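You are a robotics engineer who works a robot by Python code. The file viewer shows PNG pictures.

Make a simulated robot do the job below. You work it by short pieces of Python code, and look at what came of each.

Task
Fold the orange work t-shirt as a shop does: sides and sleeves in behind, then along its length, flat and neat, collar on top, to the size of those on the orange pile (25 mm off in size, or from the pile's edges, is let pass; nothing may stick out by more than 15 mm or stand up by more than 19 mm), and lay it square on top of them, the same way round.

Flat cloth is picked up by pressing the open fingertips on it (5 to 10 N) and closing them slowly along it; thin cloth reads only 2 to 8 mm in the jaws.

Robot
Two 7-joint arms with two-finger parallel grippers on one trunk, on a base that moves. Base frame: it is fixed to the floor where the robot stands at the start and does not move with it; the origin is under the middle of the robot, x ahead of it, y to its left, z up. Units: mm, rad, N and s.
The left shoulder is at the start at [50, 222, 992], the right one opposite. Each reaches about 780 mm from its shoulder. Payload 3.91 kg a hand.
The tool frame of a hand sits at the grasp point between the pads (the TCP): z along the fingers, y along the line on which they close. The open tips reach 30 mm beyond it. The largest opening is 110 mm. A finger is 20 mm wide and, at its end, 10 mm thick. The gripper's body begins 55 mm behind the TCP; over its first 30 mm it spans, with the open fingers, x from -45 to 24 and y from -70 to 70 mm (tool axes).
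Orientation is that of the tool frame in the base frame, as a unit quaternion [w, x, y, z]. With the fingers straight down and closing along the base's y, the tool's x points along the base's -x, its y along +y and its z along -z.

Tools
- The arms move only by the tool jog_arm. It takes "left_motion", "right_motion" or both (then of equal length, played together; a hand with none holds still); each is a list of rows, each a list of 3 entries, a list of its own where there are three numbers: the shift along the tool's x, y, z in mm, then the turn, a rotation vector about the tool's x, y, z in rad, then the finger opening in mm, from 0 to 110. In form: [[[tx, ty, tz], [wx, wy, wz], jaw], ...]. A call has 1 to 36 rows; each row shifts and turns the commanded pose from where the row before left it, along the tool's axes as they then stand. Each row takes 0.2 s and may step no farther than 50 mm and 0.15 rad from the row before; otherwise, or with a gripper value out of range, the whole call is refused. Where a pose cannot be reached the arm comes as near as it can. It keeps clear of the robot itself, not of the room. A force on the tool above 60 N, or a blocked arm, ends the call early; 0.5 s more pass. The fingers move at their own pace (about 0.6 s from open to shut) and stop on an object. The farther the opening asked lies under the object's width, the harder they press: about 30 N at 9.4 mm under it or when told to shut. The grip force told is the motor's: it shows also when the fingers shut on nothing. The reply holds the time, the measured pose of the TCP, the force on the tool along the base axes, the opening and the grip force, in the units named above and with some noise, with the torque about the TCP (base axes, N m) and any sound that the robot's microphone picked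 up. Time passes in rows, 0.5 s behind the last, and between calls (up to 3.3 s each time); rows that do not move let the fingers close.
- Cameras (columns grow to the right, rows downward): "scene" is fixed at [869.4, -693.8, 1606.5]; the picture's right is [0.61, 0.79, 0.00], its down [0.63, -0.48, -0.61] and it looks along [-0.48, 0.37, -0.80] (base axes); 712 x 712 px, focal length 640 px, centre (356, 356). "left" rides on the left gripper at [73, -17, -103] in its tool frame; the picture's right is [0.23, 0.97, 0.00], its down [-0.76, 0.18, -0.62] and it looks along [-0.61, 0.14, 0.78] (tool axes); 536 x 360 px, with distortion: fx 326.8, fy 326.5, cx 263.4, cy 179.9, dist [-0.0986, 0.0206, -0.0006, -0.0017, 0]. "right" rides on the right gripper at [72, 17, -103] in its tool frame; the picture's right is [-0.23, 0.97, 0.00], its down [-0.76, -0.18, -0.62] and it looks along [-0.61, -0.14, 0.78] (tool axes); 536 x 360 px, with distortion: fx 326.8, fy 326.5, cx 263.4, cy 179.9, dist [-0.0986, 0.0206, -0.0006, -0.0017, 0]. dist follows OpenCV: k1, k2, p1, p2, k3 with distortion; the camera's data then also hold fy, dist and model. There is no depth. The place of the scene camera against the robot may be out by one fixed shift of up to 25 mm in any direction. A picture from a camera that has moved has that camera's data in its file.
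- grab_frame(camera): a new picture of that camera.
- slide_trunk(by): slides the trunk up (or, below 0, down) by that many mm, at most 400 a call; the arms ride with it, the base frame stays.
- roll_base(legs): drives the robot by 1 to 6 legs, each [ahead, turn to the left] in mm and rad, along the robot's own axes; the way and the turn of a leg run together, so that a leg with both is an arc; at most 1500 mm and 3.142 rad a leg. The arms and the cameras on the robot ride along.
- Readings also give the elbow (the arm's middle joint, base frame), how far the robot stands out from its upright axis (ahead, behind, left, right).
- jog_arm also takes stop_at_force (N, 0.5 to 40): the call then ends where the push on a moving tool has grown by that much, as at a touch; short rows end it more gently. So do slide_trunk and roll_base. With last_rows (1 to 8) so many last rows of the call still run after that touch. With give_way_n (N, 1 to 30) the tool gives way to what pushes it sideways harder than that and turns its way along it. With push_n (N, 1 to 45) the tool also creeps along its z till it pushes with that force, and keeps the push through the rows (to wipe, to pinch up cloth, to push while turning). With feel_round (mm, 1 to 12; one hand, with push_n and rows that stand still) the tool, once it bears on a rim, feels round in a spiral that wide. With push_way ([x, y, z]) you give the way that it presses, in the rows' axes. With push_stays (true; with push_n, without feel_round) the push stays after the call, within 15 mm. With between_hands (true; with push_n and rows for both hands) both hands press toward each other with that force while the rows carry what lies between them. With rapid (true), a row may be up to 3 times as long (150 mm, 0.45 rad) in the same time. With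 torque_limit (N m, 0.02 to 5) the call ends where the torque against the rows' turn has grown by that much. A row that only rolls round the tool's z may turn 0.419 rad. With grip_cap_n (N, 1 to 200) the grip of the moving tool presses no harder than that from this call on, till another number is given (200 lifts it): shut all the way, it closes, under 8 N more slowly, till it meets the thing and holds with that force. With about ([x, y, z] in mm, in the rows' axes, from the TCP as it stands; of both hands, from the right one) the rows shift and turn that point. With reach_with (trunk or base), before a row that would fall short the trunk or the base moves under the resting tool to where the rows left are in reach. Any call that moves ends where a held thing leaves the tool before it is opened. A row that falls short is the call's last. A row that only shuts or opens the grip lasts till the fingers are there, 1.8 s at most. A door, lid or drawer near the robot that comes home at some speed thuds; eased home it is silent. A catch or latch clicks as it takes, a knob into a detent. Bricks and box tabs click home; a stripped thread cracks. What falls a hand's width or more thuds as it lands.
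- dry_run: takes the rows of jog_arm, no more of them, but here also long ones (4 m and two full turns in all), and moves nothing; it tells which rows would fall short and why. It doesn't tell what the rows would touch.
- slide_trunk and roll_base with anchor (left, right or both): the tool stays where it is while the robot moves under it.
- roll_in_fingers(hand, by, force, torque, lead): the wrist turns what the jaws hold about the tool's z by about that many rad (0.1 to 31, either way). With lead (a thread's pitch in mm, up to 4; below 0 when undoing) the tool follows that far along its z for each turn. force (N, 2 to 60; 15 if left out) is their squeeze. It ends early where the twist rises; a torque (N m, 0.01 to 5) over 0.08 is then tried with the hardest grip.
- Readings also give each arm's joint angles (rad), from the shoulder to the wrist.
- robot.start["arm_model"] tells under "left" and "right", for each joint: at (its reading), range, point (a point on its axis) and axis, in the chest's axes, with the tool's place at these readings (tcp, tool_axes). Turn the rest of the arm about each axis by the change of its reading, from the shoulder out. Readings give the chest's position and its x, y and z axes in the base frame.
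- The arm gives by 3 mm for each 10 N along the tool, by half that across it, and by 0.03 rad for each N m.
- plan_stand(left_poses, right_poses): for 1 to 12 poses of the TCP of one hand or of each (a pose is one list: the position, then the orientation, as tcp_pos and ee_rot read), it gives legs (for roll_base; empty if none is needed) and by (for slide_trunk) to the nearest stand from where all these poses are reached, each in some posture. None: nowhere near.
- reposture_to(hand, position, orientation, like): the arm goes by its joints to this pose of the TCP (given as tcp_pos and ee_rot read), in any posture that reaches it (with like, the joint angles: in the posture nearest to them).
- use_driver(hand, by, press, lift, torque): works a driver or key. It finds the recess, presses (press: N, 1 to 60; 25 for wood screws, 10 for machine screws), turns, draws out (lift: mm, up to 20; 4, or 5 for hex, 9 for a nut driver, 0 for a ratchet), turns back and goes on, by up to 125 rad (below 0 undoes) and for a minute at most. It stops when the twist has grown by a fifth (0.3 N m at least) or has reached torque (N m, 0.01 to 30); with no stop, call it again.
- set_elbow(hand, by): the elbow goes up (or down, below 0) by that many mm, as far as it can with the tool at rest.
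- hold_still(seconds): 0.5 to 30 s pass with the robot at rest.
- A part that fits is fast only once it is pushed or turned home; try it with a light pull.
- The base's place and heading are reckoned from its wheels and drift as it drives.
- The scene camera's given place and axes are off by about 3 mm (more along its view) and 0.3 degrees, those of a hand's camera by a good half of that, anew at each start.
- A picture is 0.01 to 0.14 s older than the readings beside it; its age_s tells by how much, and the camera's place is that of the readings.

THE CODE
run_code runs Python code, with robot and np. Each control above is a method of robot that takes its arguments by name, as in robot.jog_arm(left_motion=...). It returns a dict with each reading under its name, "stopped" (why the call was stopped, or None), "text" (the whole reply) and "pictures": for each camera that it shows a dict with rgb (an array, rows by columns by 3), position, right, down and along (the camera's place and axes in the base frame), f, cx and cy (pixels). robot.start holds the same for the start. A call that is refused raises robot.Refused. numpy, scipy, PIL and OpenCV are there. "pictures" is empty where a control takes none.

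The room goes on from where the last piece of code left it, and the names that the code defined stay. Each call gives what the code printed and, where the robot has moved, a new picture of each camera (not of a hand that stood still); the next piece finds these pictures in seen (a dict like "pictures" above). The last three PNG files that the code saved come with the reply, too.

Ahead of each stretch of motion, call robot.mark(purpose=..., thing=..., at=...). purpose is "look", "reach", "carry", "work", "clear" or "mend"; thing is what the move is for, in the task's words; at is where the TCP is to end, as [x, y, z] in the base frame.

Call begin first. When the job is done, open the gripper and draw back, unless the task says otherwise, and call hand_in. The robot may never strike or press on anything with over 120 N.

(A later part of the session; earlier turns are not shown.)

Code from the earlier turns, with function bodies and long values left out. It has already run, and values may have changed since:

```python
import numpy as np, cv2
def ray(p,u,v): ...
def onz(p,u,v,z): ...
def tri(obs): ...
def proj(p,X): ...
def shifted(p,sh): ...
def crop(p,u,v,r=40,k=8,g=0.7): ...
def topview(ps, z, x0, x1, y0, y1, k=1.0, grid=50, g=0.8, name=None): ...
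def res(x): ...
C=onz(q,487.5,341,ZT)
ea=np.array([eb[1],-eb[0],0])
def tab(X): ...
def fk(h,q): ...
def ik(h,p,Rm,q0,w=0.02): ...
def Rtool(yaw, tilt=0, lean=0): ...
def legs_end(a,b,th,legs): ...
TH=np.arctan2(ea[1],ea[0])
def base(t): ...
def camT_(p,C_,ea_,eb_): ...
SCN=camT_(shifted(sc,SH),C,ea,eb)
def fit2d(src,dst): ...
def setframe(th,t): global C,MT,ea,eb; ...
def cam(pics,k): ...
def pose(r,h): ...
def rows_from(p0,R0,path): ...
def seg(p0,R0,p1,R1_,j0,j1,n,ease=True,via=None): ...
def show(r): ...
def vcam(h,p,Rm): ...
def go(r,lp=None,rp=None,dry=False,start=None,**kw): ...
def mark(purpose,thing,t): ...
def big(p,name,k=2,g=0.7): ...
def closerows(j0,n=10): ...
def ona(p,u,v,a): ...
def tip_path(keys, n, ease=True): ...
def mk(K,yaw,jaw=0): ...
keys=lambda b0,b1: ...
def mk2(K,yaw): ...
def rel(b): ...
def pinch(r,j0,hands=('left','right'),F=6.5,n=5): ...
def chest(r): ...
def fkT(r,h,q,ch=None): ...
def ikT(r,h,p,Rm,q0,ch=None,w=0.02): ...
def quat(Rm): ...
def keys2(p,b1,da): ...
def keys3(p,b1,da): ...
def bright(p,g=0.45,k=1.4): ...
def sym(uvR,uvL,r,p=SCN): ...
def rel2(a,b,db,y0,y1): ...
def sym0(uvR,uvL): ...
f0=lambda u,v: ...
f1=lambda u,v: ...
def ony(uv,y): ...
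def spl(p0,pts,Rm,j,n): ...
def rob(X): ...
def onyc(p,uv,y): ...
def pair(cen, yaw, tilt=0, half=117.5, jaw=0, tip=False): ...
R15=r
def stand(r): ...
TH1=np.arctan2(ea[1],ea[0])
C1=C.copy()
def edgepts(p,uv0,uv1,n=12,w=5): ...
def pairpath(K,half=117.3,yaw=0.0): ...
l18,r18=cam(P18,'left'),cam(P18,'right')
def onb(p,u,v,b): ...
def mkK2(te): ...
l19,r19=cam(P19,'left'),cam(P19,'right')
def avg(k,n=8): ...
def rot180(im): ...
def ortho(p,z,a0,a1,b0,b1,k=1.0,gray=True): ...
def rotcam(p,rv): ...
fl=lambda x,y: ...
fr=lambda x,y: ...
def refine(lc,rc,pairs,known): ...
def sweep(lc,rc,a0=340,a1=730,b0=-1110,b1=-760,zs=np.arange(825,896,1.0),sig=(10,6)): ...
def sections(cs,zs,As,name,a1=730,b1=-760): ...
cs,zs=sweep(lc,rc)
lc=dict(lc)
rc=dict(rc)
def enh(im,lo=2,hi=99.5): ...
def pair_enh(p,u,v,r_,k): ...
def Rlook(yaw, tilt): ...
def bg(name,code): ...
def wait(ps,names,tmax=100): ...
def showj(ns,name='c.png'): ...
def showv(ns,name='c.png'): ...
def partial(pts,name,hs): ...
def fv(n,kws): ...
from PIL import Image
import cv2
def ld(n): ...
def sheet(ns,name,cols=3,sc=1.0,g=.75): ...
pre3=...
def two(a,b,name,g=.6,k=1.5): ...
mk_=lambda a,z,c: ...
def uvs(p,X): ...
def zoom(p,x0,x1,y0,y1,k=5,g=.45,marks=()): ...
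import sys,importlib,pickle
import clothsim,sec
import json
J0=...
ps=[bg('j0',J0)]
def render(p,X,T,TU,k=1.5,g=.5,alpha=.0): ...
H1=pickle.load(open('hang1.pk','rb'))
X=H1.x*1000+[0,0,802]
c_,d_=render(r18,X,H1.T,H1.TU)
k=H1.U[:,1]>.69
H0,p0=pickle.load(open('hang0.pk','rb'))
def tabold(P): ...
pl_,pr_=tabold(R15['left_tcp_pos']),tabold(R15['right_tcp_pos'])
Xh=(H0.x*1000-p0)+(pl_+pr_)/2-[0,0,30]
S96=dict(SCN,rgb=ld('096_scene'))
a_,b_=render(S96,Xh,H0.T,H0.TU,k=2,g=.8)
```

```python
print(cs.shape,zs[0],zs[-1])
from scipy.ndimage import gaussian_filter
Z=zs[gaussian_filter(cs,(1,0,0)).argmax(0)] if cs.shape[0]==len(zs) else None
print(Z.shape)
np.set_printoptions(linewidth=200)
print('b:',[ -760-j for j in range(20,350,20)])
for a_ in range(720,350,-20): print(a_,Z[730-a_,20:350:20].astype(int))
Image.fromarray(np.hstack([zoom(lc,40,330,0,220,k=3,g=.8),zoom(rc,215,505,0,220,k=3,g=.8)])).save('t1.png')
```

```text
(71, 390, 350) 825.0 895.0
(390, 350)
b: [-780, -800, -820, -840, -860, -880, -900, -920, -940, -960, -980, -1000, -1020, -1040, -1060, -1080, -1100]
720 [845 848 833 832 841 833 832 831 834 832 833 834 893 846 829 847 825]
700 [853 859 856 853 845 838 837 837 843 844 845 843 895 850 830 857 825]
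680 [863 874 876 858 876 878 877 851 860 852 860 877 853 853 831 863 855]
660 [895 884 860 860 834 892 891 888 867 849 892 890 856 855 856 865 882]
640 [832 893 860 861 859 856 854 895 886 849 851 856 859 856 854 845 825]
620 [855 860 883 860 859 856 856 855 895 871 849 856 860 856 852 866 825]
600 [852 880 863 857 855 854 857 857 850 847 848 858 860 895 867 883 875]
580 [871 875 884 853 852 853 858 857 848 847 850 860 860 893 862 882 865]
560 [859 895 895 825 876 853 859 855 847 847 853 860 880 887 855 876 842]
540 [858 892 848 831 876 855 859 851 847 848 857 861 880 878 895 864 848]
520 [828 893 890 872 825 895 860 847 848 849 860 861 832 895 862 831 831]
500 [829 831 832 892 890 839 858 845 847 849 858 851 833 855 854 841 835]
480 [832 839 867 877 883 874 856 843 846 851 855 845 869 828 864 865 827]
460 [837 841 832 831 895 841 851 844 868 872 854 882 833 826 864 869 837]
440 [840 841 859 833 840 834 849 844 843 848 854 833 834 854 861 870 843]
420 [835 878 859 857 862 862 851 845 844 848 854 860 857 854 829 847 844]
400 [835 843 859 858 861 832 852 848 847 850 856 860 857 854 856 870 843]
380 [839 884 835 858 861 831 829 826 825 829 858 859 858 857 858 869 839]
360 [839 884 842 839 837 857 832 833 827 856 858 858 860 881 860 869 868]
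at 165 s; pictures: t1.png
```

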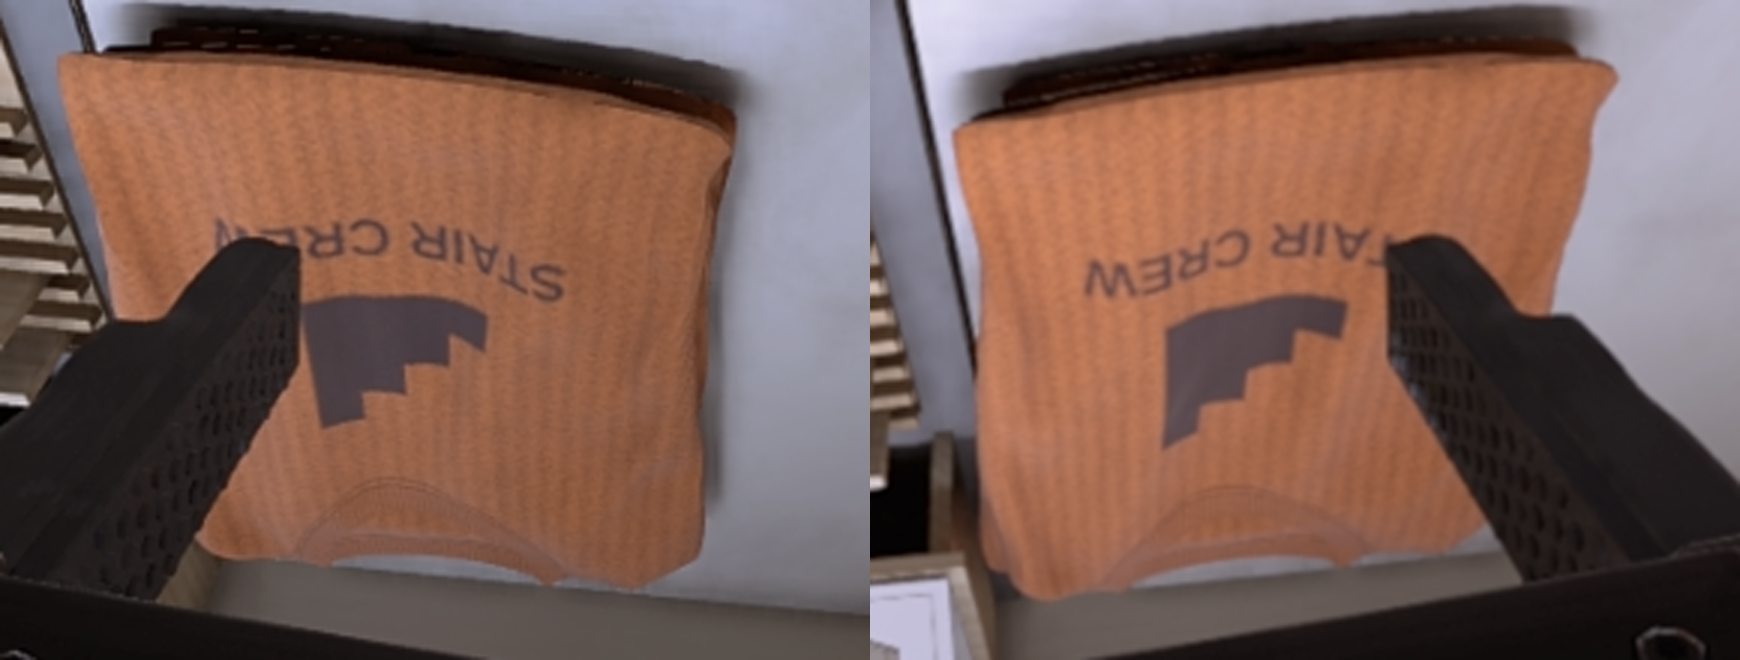

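```python
t=open('clothsim.py').read().replace("dd=.765-x[:,0]","dd=getattr(s,'wall',.765)-x[:,0]");open('clothsim.py','w').write(t)
pre4=pre3+'''
import sec
def rep(tag):
    x=s.x*1000;U=s.U;v=U[:,1];col=v<.35;hem=v>.69;o=[]
    for lo,hi in((0,.13),(.18,.26),(.33,.39),(.5,.56),(.64,.71)):
        k=(v>=lo)&(v<hi);o.append('%d/%d'%(x[k,1].max()+935,x[k,1].min()+935))
    top=col&(abs(U[:,0])<.14);hb=hem&(abs(U[:,0])<.13);tip=near(s,[(.0827,.002),(-.0827,.002)],.005);sl=near(s,[(.378,.172),(-.378,.172)],.005)
    print('%-14s'%tag,'a0 %d tips %d hem %d..%d |'%(x[:,0].min(),x[tip,0].mean(),x[hb,0].min(),x[hb,0].max()),' '.join(o),'| zmax %.0f med %.0f'%(x[:,2].max(),np.median(x[top,2])),'sleeves',np.round(x[sl]+[0,935,0]).astype(int).tolist(),flush=True)
def P(K): return {'c':path([(a,-935,z,0,-t,0) for a,z,t in K])}
def partial(n,extra=[],hold=.8):
    K=KL[::-1][:n]+extra
    s.run(2.6,P(K));s.run(hold);rep(' up')
    s.run(3.2,P(K[::-1]));s.run(.1);s.cl={};s.run(.5);rep(' laid')
'''
mkbase='''
s,q=pickle.load(open('hang0.pk','rb'));s.pile=True;s.wall=.81
s.run(3.5,{'c':path([q,(480,-935,390,0,-.75,0),(660,-935,390,0,-1.17,0),(730,-935,385,0,-1.37,0),(748,-935,370,0,-1.43,0)])});s.run(.8);rep('far')
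s.run(4.5,P([(748,370,1.43),(745,325,1.44),(703,312,1.44)]+KL[1:]));s.run(.2);s.cl={};s.run(.6);rep('laid');s.wall=.765;pickle.dump(s,open('b0.pk','wb'))
'''
ps=[bg('j0',pre4+mkbase)];wait(ps,['j0'])
J0=pre4+'''
for n,e in((6,[]),(8,[]),(8,[(705,335,1.44)])):
    load('b0.pk');crease_clamp(.073,w=.016);print(n,e);partial(n,e)
pickle.dump(s,open('o0.pk','wb'))
'''
J1=pre4+'''
for n,e in((5,[]),(7,[]),(8,[(705,350,1.44)])):
    load('b0.pk');crease_clamp(.073,w=.016);print(n,e);partial(n,e)
pickle.dump(s,open('o1.pk','wb'))
'''
ps=[bg('j0',J0),bg('j1',J1)];wait(ps,['j0','j1'],75)
```

```text
== j0
far            a0 695 tips 797 hem 695..699 | 172/-172 152/-152 141/-140 148/-147 158/-157 | zmax 382 med 221 sleeves [[758, 37, 152], [745, -35, 152]]
laid           a0 353 tips 709 hem 690..690 | 180/-180 158/-158 144/-144 160/-160 169/-170 | zmax 68 med 43 sleeves [[594, 36, 40], [594, -35, 37]]

[0]
== j0
clamp u [np.float64(-227.0), np.float64(-207.0), np.float64(-83.0), np.float64(-62.0), np.float64(62.0), np.float64(83.0), np.float64(207.0), np.float64(227.0)] 24
6 []
 up            a0 595 tips 733 hem 684..685 | 161/-159 146/-146 141/-142 143/-144 164/-165 | zmax 320 med 154 sleeves [[669, 47, 104], [640, -47, 103]]
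 laid          a0 348 tips 705 hem 682..683 | 168/-166 157/-155 144/-144 160/-160 168/-169 | zmax 69 med 43 sleeves [[578, 45, 40], [578, -44, 37]]
clamp u [np.float64(-227.0), np.float64(-207.0), np.float64(-83.0), np.float64(-62.0), np.float64(62.0), np.float64(83.0), np.float64(207.0), np.float64(227.0)] 24
8 []
 up            a0 641 tips 760 hem 685..689 | 143/-144 141/-142 140/-142 136/-136 145/-149 | zmax 336 med 165 sleeves [[723, 59, 128], [685, -56, 130]]
 laid          a0 352 tips 710 hem 685..686 | 161/-153 146/-141 143/-146 153/-148 160/-161 | zmax 68 med 43 sleeves [[559, 68, 42], [564, -63, 37]]
clamp u [np.float64(-227.0), np.float64(-207.0), np.float64(-83.0), np.float64(-62.0), np.float64(62.0), np.float64(83.0), np.float64(207.0), np.float64(227.0)] 24
8 [(705, 335, 1.44)]
 up            a0 669 tips 754 hem 695..716 | 137/-141 139/-142 141/-142 132/-136 133/-140 | zmax 354 med 187 sleeves [[726, 71, 162], [710, -73, 162]]
 laid          a0 355 tips 712 hem 690..694 | 138/-140 141/-140 146/-143 139/-139 141/-144 | zmax 63 med 45 sleeves [[552, 78, 43], [543, -82, 40]]

== j1
clamp u [np.float64(-227.0), np.float64(-207.0), np.float64(-83.0), np.float64(-62.0), np.float64(62.0), np.float64(83.0), np.float64(207.0), np.float64(227.0)] 24
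5 []
 up            a0 533 tips 725 hem 683..684 | 165/-167 152/-153 141/-143 153/-152 165/-168 | zmax 281 med 117 sleeves [[611, 45, 68], [608, -47, 69]]
 laid          a0 347 tips 704 hem 683..684 | 165/-166 155/-155 144/-144 159/-159 164/-164 | zmax 68 med 43 sleeves [[577, 46, 40], [575, -46, 37]]
clamp u [np.float64(-227.0), np.float64(-207.0), np.float64(-83.0), np.float64(-62.0), np.float64(62.0), np.float64(83.0), np.float64(207.0), np.float64(227.0)] 24
7 []
 up            a0 620 tips 744 hem 686..687 | 154/-154 142/-143 140/-141 139/-138 161/-161 | zmax 331 med 162 sleeves [[705, 51, 117], [655, -43, 116]]
 laid          a0 349 tips 703 hem 681..683 | 162/-174 155/-159 144/-144 159/-159 171/-168 | zmax 70 med 46 sleeves [[578, 37, 42], [529, -16, 37]]
clamp u [np.float64(-227.0), np.float64(-207.0), np.float64(-83.0), np.float64(-62.0), np.float64(62.0), np.float64(83.0), np.float64(207.0), np.float64(227.0)] 24
8 [(705, 350, 1.44)]
 up            a0 667 tips 759 hem 694..720 | 137/-142 139/-142 141/-143 130/-135 132/-139 | zmax 369 med 202 sleeves [[728, 70, 176], [703, -75, 178]]
 laid          a0 353 tips 710 hem 690..690 | 145/-140 138/-142 144/-145 139/-139 149/-150 | zmax 65 med 44 sleeves [[550, 77, 43], [551, -73, 37]]

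[0, 0]
at 165 s; pictures: none, as the robot has not moved
```

```python
J0=pre4+'''
for yb,w,kb,mu in((.083,.01,1,.6),(.093,.016,1,.6),(.073,.016,1.7,.6),(.073,.016,1,1.0)):
    load('b0.pk');s.wb=s.wb*kb;s.mucc=mu;s.mup=mu;print(yb,kb,mu);crease_clamp(yb,w=w);partial(8,[(705,335,1.44)])
'''
J1=pre4+'''
for yb,w,kb,mu in((.062,.01,1,.6),(.103,.01,1,.6),(.073,.016,.6,.6),(.073,.016,1,.3)):
    load('b0.pk');s.wb=s.wb*kb;s.mucc=mu;s.mup=mu;print(yb,kb,mu);crease_clamp(yb,w=w);partial(8,[(705,335,1.44)])
'''
ps=[bg('j0',J0.replace("def crease_clamp","np.set_printoptions(legacy='1.25')\ndef crease_clamp")),bg('j1',J1.replace("def crease_clamp","np.set_printoptions(legacy='1.25')\ndef crease_clamp"))];wait(ps,['j0','j1'],100)
```

```text
== j0
0.083 1 0.6
clamp u [-207.0, -83.0, 83.0, 207.0] 12
 up            a0 668 tips 754 hem 695..699 | 153/-156 144/-146 141/-143 137/-136 144/-142 | zmax 355 med 190 sleeves [[716, 52, 143], [708, -56, 146]]
 laid          a0 353 tips 708 hem 689..691 | 164/-161 151/-145 144/-145 152/-139 160/-143 | zmax 66 med 43 sleeves [[564, 63, 41], [570, -55, 39]]
0.093 1 0.6
clamp u [-207.0, -186.0, -103.0, -83.0, 83.0, 103.0, 186.0, 207.0] 24
 up            a0 674 tips 761 hem 695..695 | 157/-147 146/-141 140/-144 140/-138 152/-142 | zmax 354 med 190 sleeves [[737, 55, 149], [697, -40, 135]]
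 laid          a0 354 tips 710 hem 689..690 | 161/-158 150/-143 144/-145 150/-144 160/-158 | zmax 68 med 43 sleeves [[563, 66, 42], [571, -55, 37]]
0.073 1.7 0.6
clamp u [-227.0, -207.0, -83.0, -62.0, 62.0, 83.0, 207.0, 227.0] 24
 up            a0 669 tips 754 hem 695..718 | 139/-139 140/-140 141/-142 133/-134 138/-137 | zmax 355 med 187 sleeves [[725, 76, 164], [713, -75, 164]]
 laid          a0 355 tips 711 hem 689..690 | 141/-140 139/-139 144/-145 139/-141 148/-150 | zmax 69 med 46 sleeves [[551, 77, 44], [550, -75, 37]]
0.073 1 1.0
clamp u [-227.0, -207.0, -83.0, -62.0, 62.0, 83.0, 207.0, 227.0] 24
 up            a0 668 tips 753 hem 695..709 | 140/-140 141/-141 141/-142 134/-134 139/-139 | zmax 355 med 188 sleeves [[728, 65, 155], [692, -61, 155]]
 laid          a0 357 tips 713 hem 692..695 | 139/-147 138/-141 145/-144 139/-139 140/-150 | zmax 67 med 44 sleeves [[558, 73, 43], [552, -76, 37]]

== j1
0.062 1 0.6
clamp u [-227.0, -62.0, 62.0, 227.0] 12
 up            a0 656 tips 765 hem 695..716 | 135/-135 137/-139 141/-143 126/-128 129/-135 | zmax 352 med 187 sleeves [[738, 53, 155], [708, -55, 150]]
 laid          a0 352 tips 709 hem 688..689 | 148/-144 141/-139 145/-144 141/-144 152/-158 | zmax 65 med 44 sleeves [[553, 74, 43], [553, -71, 37]]
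0.103 1 0.6
clamp u [-186.0, -103.0, 103.0, 186.0] 12
 up            a0 666 tips 753 hem 695..702 | 171/-166 154/-152 142/-144 145/-144 161/-161 | zmax 346 med 189 sleeves [[726, 42, 132], [711, -36, 129]]
 laid          a0 353 tips 710 hem 686..687 | 172/-172 158/-159 144/-145 158/-159 178/-172 | zmax 71 med 43 sleeves [[585, 40, 40], [587, -35, 37]]
0.073 0.6 0.6
clamp u [-227.0, -207.0, -83.0, -62.0, 62.0, 83.0, 207.0, 227.0] 24
 up            a0 665 tips 760 hem 695..705 | 136/-139 139/-140 141/-142 134/-135 136/-134 | zmax 355 med 187 sleeves [[734, 48, 150], [694, -41, 140]]
 laid          a0 353 tips 709 hem 690..690 | 141/-137 143/-142 144/-145 140/-139 152/-142 | zmax 71 med 50 sleeves [[564, 57, 64], [565, -53, 41]]
0.073 1 0.3
clamp u [-227.0, -207.0, -83.0, -62.0, 62.0, 83.0, 207.0, 227.0] 24
 up            a0 666 tips 759 hem 695..717 | 135/-138 139/-141 141/-142 132/-135 137/-139 | zmax 355 med 187 sleeves [[731, 72, 164], [710, -75, 164]]
 laid          a0 353 tips 711 hem 687..688 | 141/-139 139/-140 144/-145 140/-139 154/-144 | zmax 65 med 45 sleeves [[539, 89, 43], [544, -80, 37]]

[0, 0]
at 165 s; pictures: none, as the robot has not moved
```

```python
pre5=pre4+'''
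np.set_printoptions(legacy='1.25')
def real_clamp(yb,w=.014,dep=.036,tilt=.85,verbose=True):
    x=s.x;U=s.U;y=x[:,1]+.935;lat=abs(abs(y)-yb)<w
    a0=x[lat,0].min();idx=np.where(lat&(x[:,0]<a0+dep))[0]
    row=np.round((U[idx,1]-.3599)/.0243).astype(int);fl=abs(U[idx,0])>.14
    # flatten: keep each layer's apex depth, lay its rows out along the finger
    loc=np.zeros((len(idx),3));p=np.array([a0+.026,-.935,.049]);R=Rot.from_rotvec([0,-tilt,0]).as_matrix()
    for n,i in enumerate(idx):
        col=np.where((abs(U[:,0]-U[i,0])<1e-4)&(abs(U[:,1]-.3599)<.08))[0];j=col[np.argmin(x[col,0])];dv=(U[i,1]-U[j,1])
        d=(x[j,0]-a0 if fl[n] else 0)+abs(dv)*.98
        loc[n]=[-np.sign(np.round(dv,3))*(.0018 if fl[n] else .005),y[i],.027-d]
    k=loc[:,2]>.027-dep;idx,loc=idx[k],loc[k]
    if verbose: print('clamp',[(int(U[i,0]*1000),int(round((U[i,1]-.3599)/.0243)),int((.027-l[2])*1000),int(l[1]*1000)) for i,l in zip(idx,loc) if U[i,0]>0])
    morph(s,'c',idx,loc@R.T,p);s.cl['c']=(idx,loc)
'''
J0=pre5+'''
for yb,w,dep in((.073,.016,.036),(.052,.016,.036)):
    load('b0.pk');print(yb,w,dep);real_clamp(yb,w,dep);partial(8,[(705,335,1.44)]);pickle.dump(s,open('o_%d_%d.pk'%(yb*1000,dep*1000),'wb'))
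'''
J1=pre5+'''
for yb,w,dep in((.073,.016,.05),(.062,.01,.05),(.052,.016,.05)):
    load('b0.pk');print(yb,w,dep);real_clamp(yb,w,dep);partial(8,[(705,335,1.44)]);pickle.dump(s,open('o_%d_%d.pk'%(yb*1000,dep*1000),'wb'))
'''
ps=[bg('j0',J0),bg('j1',J1)];wait(ps,['j0','j1'],100)
B0=pickle.load(open('b0.pk','rb'))
Image.fromarray(np.hstack([sec.secs(B0)]+[sec.secs(pickle.load(open(n,'rb'))) for n in('o_73_50.pk','o_52_50.pk')])).save('t1.png')
```

```text
== j0
0.073 0.016 0.036
clamp [(62, -1, 23, 60), (62, 0, 0, 61), (62, 1, 23, 61), (82, -1, 23, 81), (82, 0, 0, 82), (82, 1, 23, 82), (206, -1, 35, 88), (206, 0, 12, 82), (206, 1, 35, 88), (227, 0, 17, 62)]
 up            a0 677 tips 753 hem 695..717 | 162/-157 149/-148 142/-143 135/-135 138/-139 | zmax 352 med 191 sleeves [[729, 49, 140], [713, -46, 137]]
 laid          a0 355 tips 711 hem 690..691 | 182/-171 160/-156 143/-144 158/-155 157/-159 | zmax 68 med 44 sleeves [[587, 42, 40], [593, -33, 37]]
0.052 0.016 0.036
clamp [(41, -1, 23, 40), (41, 0, 0, 41), (41, 1, 23, 41), (62, -1, 23, 60), (62, 0, 0, 61), (62, 1, 23, 61), (227, 0, 18, 62), (248, 0, 22, 42)]
 up            a0 642 tips 755 hem 695..743 | 148/-147 139/-135 140/-135 134/-119 155/-129 | zmax 350 med 186 sleeves [[707, 41, 120], [711, -38, 122]]
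 laid          a0 357 tips 714 hem 689..695 | 176/-159 160/-149 145/-138 159/-145 175/-145 | zmax 77 med 47 sleeves [[591, 46, 40], [591, -37, 37]]

== j1
0.073 0.016 0.05
clamp [(62, -2, 47, 61), (62, -1, 23, 60), (62, 0, 0, 61), (62, 1, 23, 61), (62, 2, 47, 61), (82, -2, 47, 81), (82, -1, 23, 81), (82, 0, 0, 82), (82, 1, 23, 82), (82, 2, 47, 82), (206, -1, 35, 88), (206, 0, 12, 82), (206, 1, 35, 88), (227, -1, 41, 68), (227, 0, 17, 62), (227, 1, 41, 67)]
 up            a0 664 tips 723 hem 664..731 | 161/-157 151/-148 141/-142 148/-148 147/-151 | zmax 359 med 206 sleeves [[737, 36, 137], [727, -35, 137]]
 laid          a0 351 tips 707 hem 672..684 | 178/-169 160/-154 143/-145 157/-159 161/-162 | zmax 81 med 45 sleeves [[584, 41, 41], [587, -34, 37]]
0.062 0.01 0.05
clamp [(62, -2, 47, 61), (62, -1, 23, 60), (62, 0, 0, 61), (62, 1, 23, 61), (62, 2, 47, 61), (227, -1, 41, 68), (227, 0, 17, 62), (227, 1, 41, 67)]
 up            a0 663 tips 759 hem 663..740 | 145/-148 138/-144 141/-142 121/-124 118/-121 | zmax 360 med 203 sleeves [[718, 29, 138], [695, -32, 140]]
 laid          a0 356 tips 707 hem 630..686 | 163/-166 155/-158 141/-143 137/-140 128/-137 | zmax 79 med 60 sleeves [[577, 29, 70], [588, -33, 42]]
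0.052 0.016 0.05
clamp [(41, -2, 47, 41), (41, -1, 23, 40), (41, 0, 0, 41), (41, 1, 23, 41), (41, 2, 47, 41), (62, -2, 47, 61), (62, -1, 23, 60), (62, 0, 0, 61), (62, 1, 23, 61), (62, 2, 47, 61), (227, 0, 18, 62), (227, 1, 42, 67), (248, -1, 46, 48), (248, 0, 22, 42), (248, 1, 46, 47)]
 up            a0 662 tips 765 hem 662..744 | 139/-138 135/-135 141/-142 118/-118 110/-112 | zmax 358 med 204 sleeves [[724, 29, 143], [694, -26, 140]]
 laid          a0 356 tips 709 hem 650..691 | 163/-164 156/-156 140/-141 132/-128 118/-112 | zmax 78 med 61 sleeves [[590, 36, 75], [595, -28, 39]]

[0, 0]
at 165 s; pictures: t1.png
```

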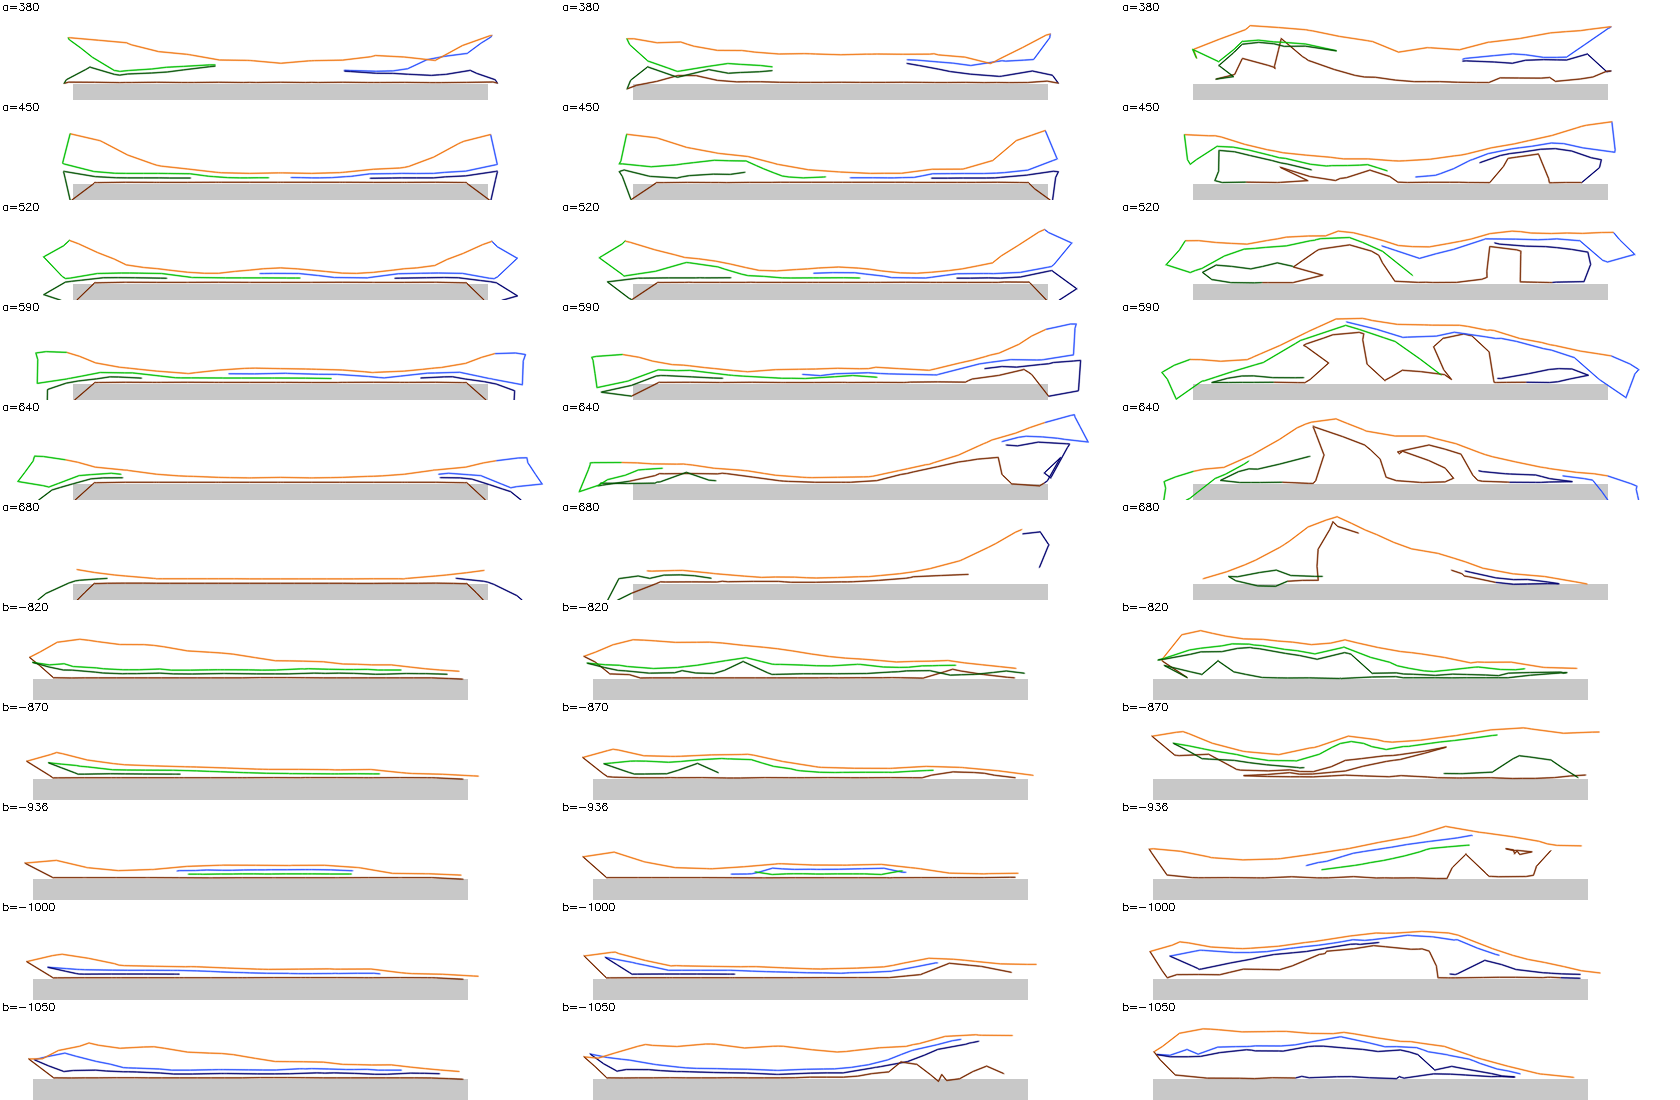

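```python
pre6=pre5+'''
def rep2(tag):
    x=s.x*1000;U=s.U;v=U[:,1];o=[]
    for lo,hi in((0,.13),(.18,.26),(.33,.39),(.5,.56),(.64,.71)):
        k=(v>=lo)&(v<hi);o.append('%d/%d'%(x[k,1].max()+935,x[k,1].min()+935))
    g=lambda pts:np.round(x[[near(s,[p],.014)[0] for p in pts]]+[0,935,0]).astype(int).tolist()
    print('%-10s'%tag,'a %d..%d'%(x[:,0].min(),x[:,0].max()),' '.join(o),'zmax %.0f'%x[:,2].max(),'slv',g([(.378,.172),(-.378,.172)]),'flap crease',g([(.248,.36),(-.248,.36)]),'flap hem',g([(.248,.7),(-.248,.7)]),flush=True)
    ims.append(draw(s,k=480,size=380,views=((0,90),(110,28))))
def nodes(us,vs): return near(s,[(sg*u,v) for u in us for v in vs for sg in(1,-1)],.006)
def hold(name,idx):
    p=s.x[idx].mean(0);p[1]=-.935;s.grab(name,idx,p);return p*1000
def Q(K,name='c'): return {name:path([(k[0],-935,k[1],0,-(k[2] if len(k)>2 else 0),0) for k in K])}
'''
J0=pre6+'''
load('b0.pk');rep2('start')
p=hold('c',nodes((.1033,.124,.1653,.186),(.3356,)))
s.run(3,Q([(p[0],p[2]),(400,120),(440,230),(480,330),(500,420)]));s.pile=False;s.run(.8);rep2('hang')
s.run(3.5,Q([(500,420),(510,350),(570,290),(690,170),(810,50),(850,15)]));s.cl={};s.run(.6);rep2('flipped');pickle.dump(s,open('f0.pk','wb'))
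fin('j0')
'''
ps=[bg('j0',J0)];wait(ps,['j0'],100);showv(['j0'])
```

```text
== j0
start      a 353..709 180/-180 158/-158 144/-144 160/-160 169/-170 zmax 68 slv [[594, -35, 37], [594, 36, 40]] flap crease [[377, 43, 47], [376, -42, 43]] flap hem [[705, 122, 36], [705, -124, 35]]
hang       a 432..548 204/-177 170/-157 143/-144 149/-150 157/-155 zmax 429 slv [[519, 33, 166], [489, 16, 198]] flap crease [[495, 46, 389], [499, -50, 384]] flap hem [[506, 99, 56], [512, -110, 49]]
flipped    a 488..860 229/-195 185/-166 140/-145 154/-163 153/-191 zmax 52 slv [[606, 70, 4], [625, -7, 4]] flap crease [[806, 59, 25], [811, -57, 18]] flap hem [[488, 90, 1], [562, -169, 1]]

[0]
at 165 s; pictures: c.png
```

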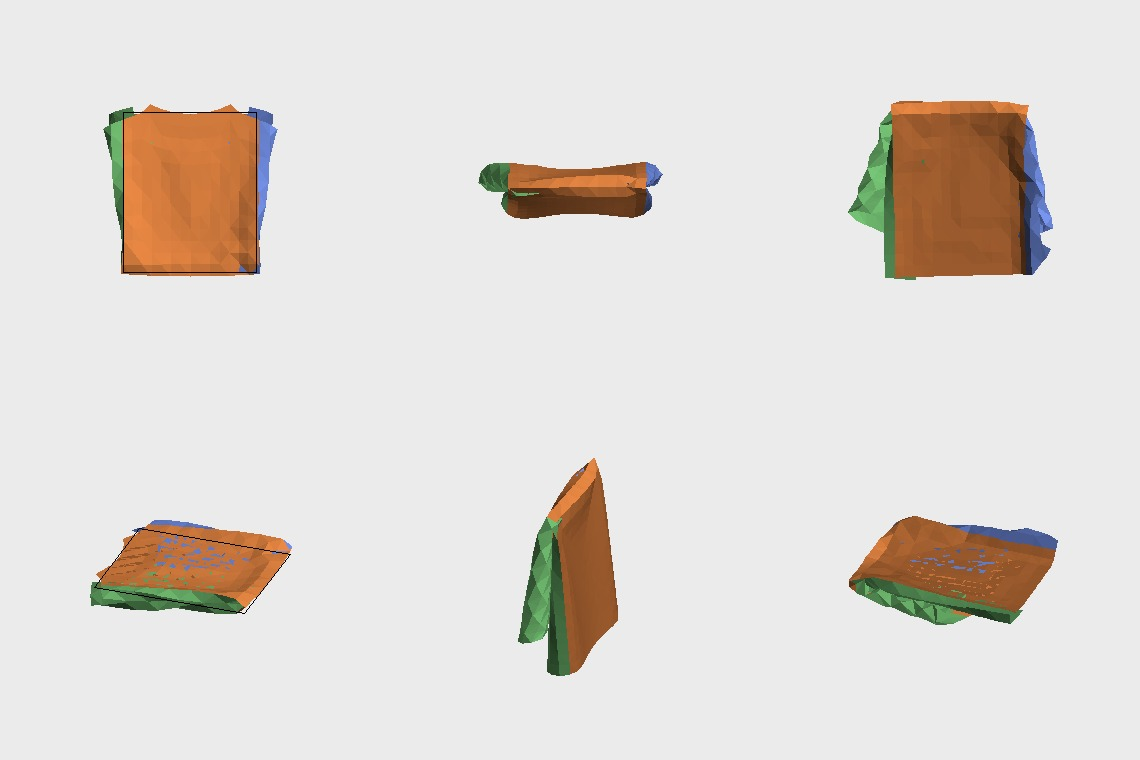

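```python
t=open('clothsim.py').read()
if 'edge' not in t.split('def env')[1].split('def grab')[0]:
    t=t.replace("        if s.pile:\n            q=x-[.527","        if getattr(s,'edge',0):\n            qa=.002-x[:,0];qz=x[:,2]+.002;k=qa>0;za=np.maximum(qz,0);l=np.sqrt(qa**2+za**2)+1e-9\n            d=np.where(k,l-.002-s.th/2,d);n[k]=np.c_[-qa/l,0*l,za/l][k]\n            k=(~k)&(qz<0)&(qa>qz);d=np.where(k,qa-.002-s.th/2,d);n[k]=[-1,0,0]\n        if s.pile:\n            q=x-[.527")
    open('clothsim.py','w').write(t)
pre7=pre6+'''
def box(a,y,da=.013,dy=.02,sel=None):
    x=s.x;k=(abs(x[:,0]-a)<da)&(abs(abs(x[:,1]+.935)-y)<dy)
    if sel is not None: k&=sel
    idx=np.where(k)[0];print('held',[(int(s.U[i,0]*1000),int(s.U[i,1]*1000)) for i in idx if s.U[i,0]>0]);return idx
def edge_clamp(yb,w=.016,dep=.036):
    x=s.x;U=s.U;y=x[:,1]+.935;lat=abs(abs(y)-yb)<w
    a0=x[lat,0].min();idx=np.where(lat&(x[:,0]<a0+dep+.01))[0];fl=abs(U[idx,0])>.14
    loc=np.zeros((len(idx),3));p=np.array([a0+.026,-.935,max(x[idx,2].mean(),.008)]);R=Rot.from_rotvec([0,-1.5,0]).as_matrix()
    vc=U[idx[np.argmin(x[idx,0])],1]
    for n,i in enumerate(idx):
        col=np.where((abs(U[:,0]-U[i,0])<1e-4)&(abs(U[:,1]-vc)<.11))[0] if abs(U[i,0])<.249 else np.array([i]);j=col[np.argmin(x[col,0])];dv=(U[i,1]-U[j,1])
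        d=(max(x[j,0]-a0,.0035) if fl[n] else 0)+abs(dv)*.98
        loc[n]=[-np.sign(np.round(dv,3))*(.0018 if fl[n] else .005),y[i],.027-d]
    k=loc[:,2]>.027-dep;idx,loc=idx[k],loc[k]
    print('vc',int(vc*1000),'flap depths',[(int(U[i,0]*1000),int((.027-l[2])*1000)) for i,l in zip(idx,loc) if abs(U[i,0])>.14 and l[0]==0])
    morph(s,'c',idx,loc@R.T,p);s.cl['c']=(idx,loc);return p*1000
def final(p):
    s.run(3,Q([(p[0],p[2],1.5),(p[0]+60,130,1.2),(p[0]+170,270,1),(p[0]+280,390,1),(400,400,1)]));s.run(.5);rep2('hang')
    s.wall=.81;s.run(2.5,Q([(400,400,1),(660,395,1.17),(730,385,1.37),(748,370,1.43)]));s.run(.8)
    s.run(4.2,P([(748,370,1.43),(745,325,1.44),(703,312,1.44)]+KL[1:]));s.run(.2);s.cl={};s.run(.6);rep2('final');rep('final')
'''
J0=pre7+'''
load('b0.pk');s.edge=1
p=hold('c',box(.665,.07))
s.run(3,Q([(p[0],p[2],0),(630,170,.4),(520,310,.9),(400,370,1.4),(300,380,1.57)]));s.run(.6);rep2('inverted')
s.run(2,Q([(300,380,1.57),(0,370,1.57),(-15,300,1.57)]));s.run(.4)
s.run(3,Q([(-15,300,1.57),(60,265,1.25),(160,170,.8),(235,70,.35),(270,15,0)]));s.cl={};s.run(.6);rep2('table');pickle.dump(s,open('m1.pk','wb'))
final(edge_clamp(.073));pickle.dump(s,open('m2.pk','wb'));fin('j0')
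'''
J1=pre7+'''
load('b0.pk');s.edge=1
p=hold('c',box(.675,.07,sel=s.U[:,1]<.1))
s.run(3,Q([(p[0],p[2],0),(630,170,.4),(520,310,.9),(380,380,1.4),(200,400,1.9),(-100,380,1.9)]));s.run(.6);rep2('open')
s.run(3.5,Q([(-100,380,1.9),(-30,330,1.57),(60,285,1.25),(170,180,.8),(250,70,.35),(285,15,0)]));s.cl={};s.run(.6);rep2('table');pickle.dump(s,open('z1.pk','wb'))
final(edge_clamp(.073));pickle.dump(s,open('z2.pk','wb'));fin('j1')
'''
ps=[bg('j0',J0),bg('j1',J1)];wait(ps,['j0','j1'],100);showv(['j0','j1'])
```

```text
== j0
held [(62, 38), (62, 675), (82, 59), (82, 675)]
inverted   a 252..384 131/-133 141/-142 144/-143 146/-152 125/-125 zmax 424 slv [[296, -13, 145], [285, 14, 142]] flap crease [[293, 45, 94], [294, -45, 95]] flap hem [[306, 84, 413], [336, -89, 414]]
table      a -28..325 138/-133 153/-152 144/-144 154/-164 160/-150 zmax 49 slv [[34, -11, 4], [30, 10, 7]] flap crease [[-7, 43, -9], [-1, -43, -8]] flap hem [[325, 103, 5], [319, -127, 38]]
vc 359 flap depths [(-227, 19), (-206, 12), (206, 10), (227, 15), (-335, 24), (-327, 18), (-319, 25), (327, 22), (319, 25)]
hang       a 362..462 131/-129 150/-147 143/-141 140/-150 144/-144 zmax 421 slv [[393, -12, 367], [398, 11, 373]] flap crease [[391, 42, 405], [395, -42, 400]] flap hem [[393, 80, 77], [438, -106, 84]]
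final      a 350..701 137/-132 156/-153 145/-144 151/-159 159/-152 zmax 76 slv [[413, -8, 37], [413, 8, 42]] flap crease [[370, 42, 48], [383, -45, 51]] flap hem [[701, 91, 41], [700, -117, 60]]
final          a0 350 tips 700 hem 667..691 | 137/-132 156/-153 145/-144 151/-159 159/-152 | zmax 76 med 51 sleeves [[413, 8, 42], [413, -8, 37]]

== j1
held [(62, 38), (82, 30)]
open       a -111..250 110/-109 163/-161 236/-234 246/-248 246/-249 zmax 404 slv [[-63, -5, 72], [-70, 7, 72]] flap crease [[-27, 218, 51], [-27, -214, 49]] flap hem [[251, 247, 1], [249, -250, 1]]
table      a -35..311 120/-115 175/-171 246/-244 248/-247 248/-246 zmax 34 slv [[-11, 1, -8], [-17, 5, -5]] flap crease [[-5, 238, -17], [-6, -235, -23]] flap hem [[253, 249, 1], [256, -247, 1]]
vc 359 flap depths [(-320, 32), (-314, 27), (-335, 11), (-327, 9), (314, 31), (344, 16), (335, 14)]
hang       a 307..514 96/-82 153/-143 218/-152 145/-148 83/-123 zmax 421 slv [[406, 5, 410], [395, 5, 413]] flap crease [[375, 216, 338], [348, -133, 274]] flap hem [[359, 82, 52], [431, -104, 74]]
final      a 355..712 104/-106 164/-159 212/-189 144/-152 63/-149 zmax 86 slv [[382, 7, 65], [375, 3, 73]] flap crease [[428, 213, 7], [461, -168, 41]] flap hem [[712, 36, 23], [679, -136, 33]]
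final          a0 355 tips 704 hem 605..667 | 104/-106 164/-159 212/-189 144/-152 63/-149 | zmax 86 med 70 sleeves [[375, 3, 73], [382, 7, 65]]

[0, 0]
at 165 s; pictures: c.png
```

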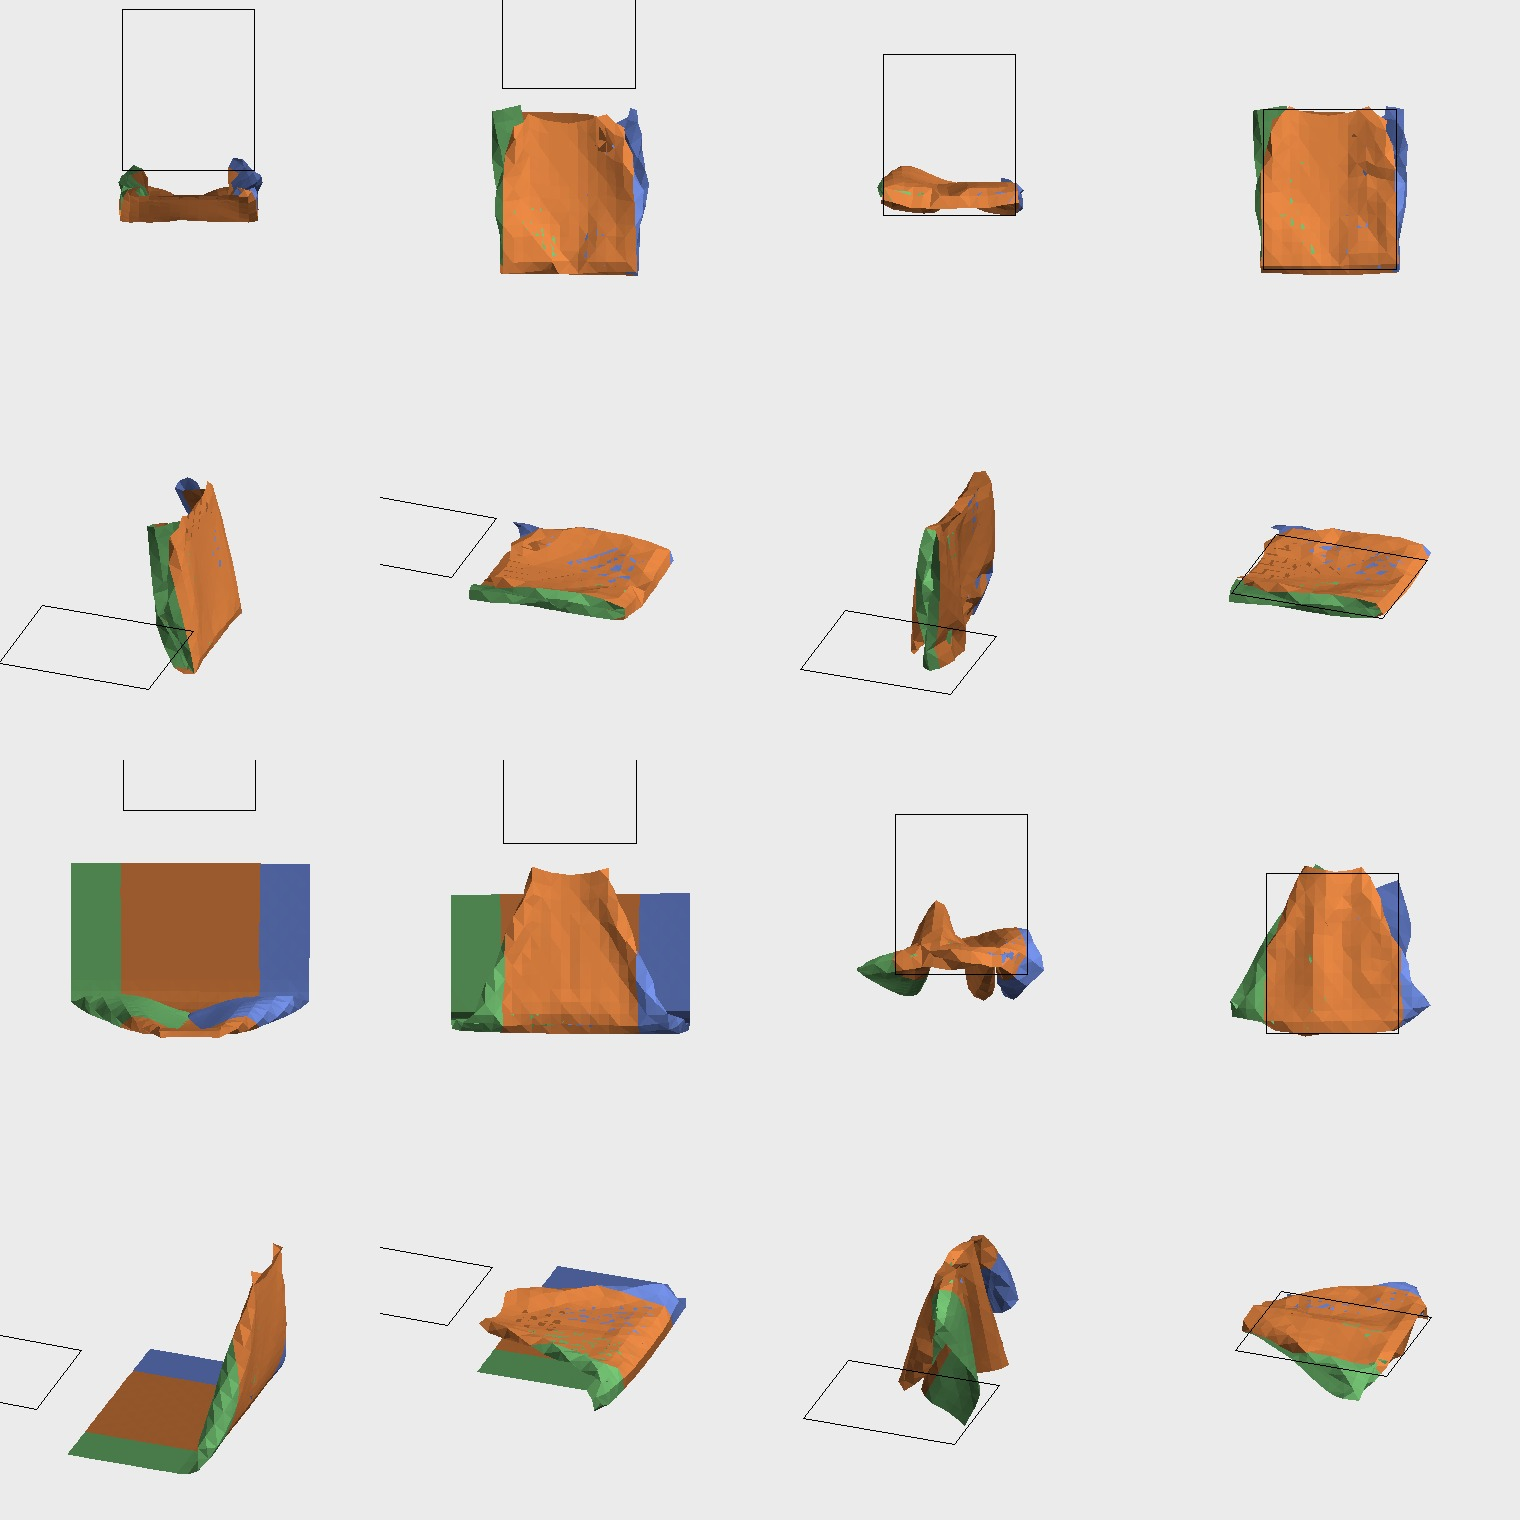

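```python
pre8=pre7+'''
def hold1(name,pts,r=.006):
    idx=near(s,pts,r);p=s.x[idx].mean(0);s.grab(name,idx,p);return p*1000
def pic(tag,k=380,views=((0,90),(150,25))):
    x=s.x*1000;print(tag,'a %d..%d b %d..%d z %d..%d'%(x[:,0].min(),x[:,0].max(),x[:,1].min(),x[:,1].max(),x[:,2].min(),x[:,2].max()),flush=True)
    ims.append(draw(s,k=k,size=330,views=views))
def nn(u,v): return s.U[np.argmin(np.linalg.norm(s.U-[u,v],axis=1))]
'''
J0=pre8+'''
load('b0.pk');s.edge=1
p=hold1('L',[nn(.103,.07)]);print(p)
s.run(3,{'L':path([p,(600,-815,190),(470,-770,290),(330,-690,270),(230,-600,170)])});s.run(.5);pic('open',600)
pickle.dump(s,open('t0.pk','wb'))
q=hold1('R',[nn(.186,.676)]);print(q)
s.run(4,{'L':path([(230,-600,170),(260,-580,330),(300,-590,480),(300,-595,570)]),'R':path([q,(600,-950,200),(460,-1120,420),(300,-1200,570)])});s.run(1);pic('hang',380,((0,90),(180,5)))
s.pile=False
s.run(1.5,{'L':path([(300,-595,570),(500,-595,560)]),'R':path([(300,-1200,570),(500,-1200,560)])})
K=[(500,560),(490,480),(400,400),(200,310),(0,290),(-25,200),(-15,60),(15,20)]
s.run(5,{'L':path([(a,-595,z) for a,z in K]),'R':path([(a,-1200,z) for a,z in K])});s.run(.3);pic('down');s.cl={};s.run(.8);pic('released');pickle.dump(s,open('t1.pk','wb'));fin('j0')
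'''
J1=pre8+'''
load('b0.pk');s.edge=1
p=hold1('L',[nn(.124,.07)]);print(p)
s.run(3,{'L':path([p,(600,-815,190),(470,-790,300),(300,-760,290),(100,-720,140)])});s.run(.5);pic('open',600)
q=hold1('R',[nn(.165,.676)]);print(q)
s.run(4,{'L':path([(100,-720,140),(200,-620,330),(300,-590,480),(300,-595,570)]),'R':path([q,(600,-950,200),(460,-1120,420),(300,-1200,570)])});s.run(1);pic('hang',380,((0,90),(180,5)))
s.pile=False
s.run(1.5,{'L':path([(300,-595,570),(500,-595,560)]),'R':path([(300,-1200,570),(500,-1200,560)])})
K=[(500,560),(490,480),(400,390),(300,280),(180,160),(60,40),(30,15)]
s.run(5,{'L':path([(a,-595,z) for a,z in K]),'R':path([(a,-1200,z) for a,z in K])});s.run(.3);pic('down');s.cl={};s.run(.8);pic('released');pickle.dump(s,open('t2.pk','wb'));fin('j1')
'''
ps=[bg('j0',J0),bg('j1',J1)];wait(ps,['j0','j1'],100);showv(['j0','j1'])
```

```text
== j0
[ 638.75607494 -832.08980328   42.68180901]
open a 182..710 b -1165..-531 z 0..170
[ 677.15270158 -759.12582721    4.67683811]
hang a 207..349 b -1229..-584 z 75..570
down a -58..238 b -1228..-526 z -109..51
released a -154..-1 b -1237..-517 z -848..-214

== j1
[ 632.81306203 -811.64042451   45.39732881]
open a 98..678 b -1166..-613 z 1..146
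[ 644.8327529  -779.78724988    2.99809224]
hang a 252..368 b -1222..-520 z 55..579
down a 13..519 b -1223..-502 z -1..38
released a 7..518 b -1220..-502 z 1..35

[0, 0]
at 165 s; pictures: c.png
```

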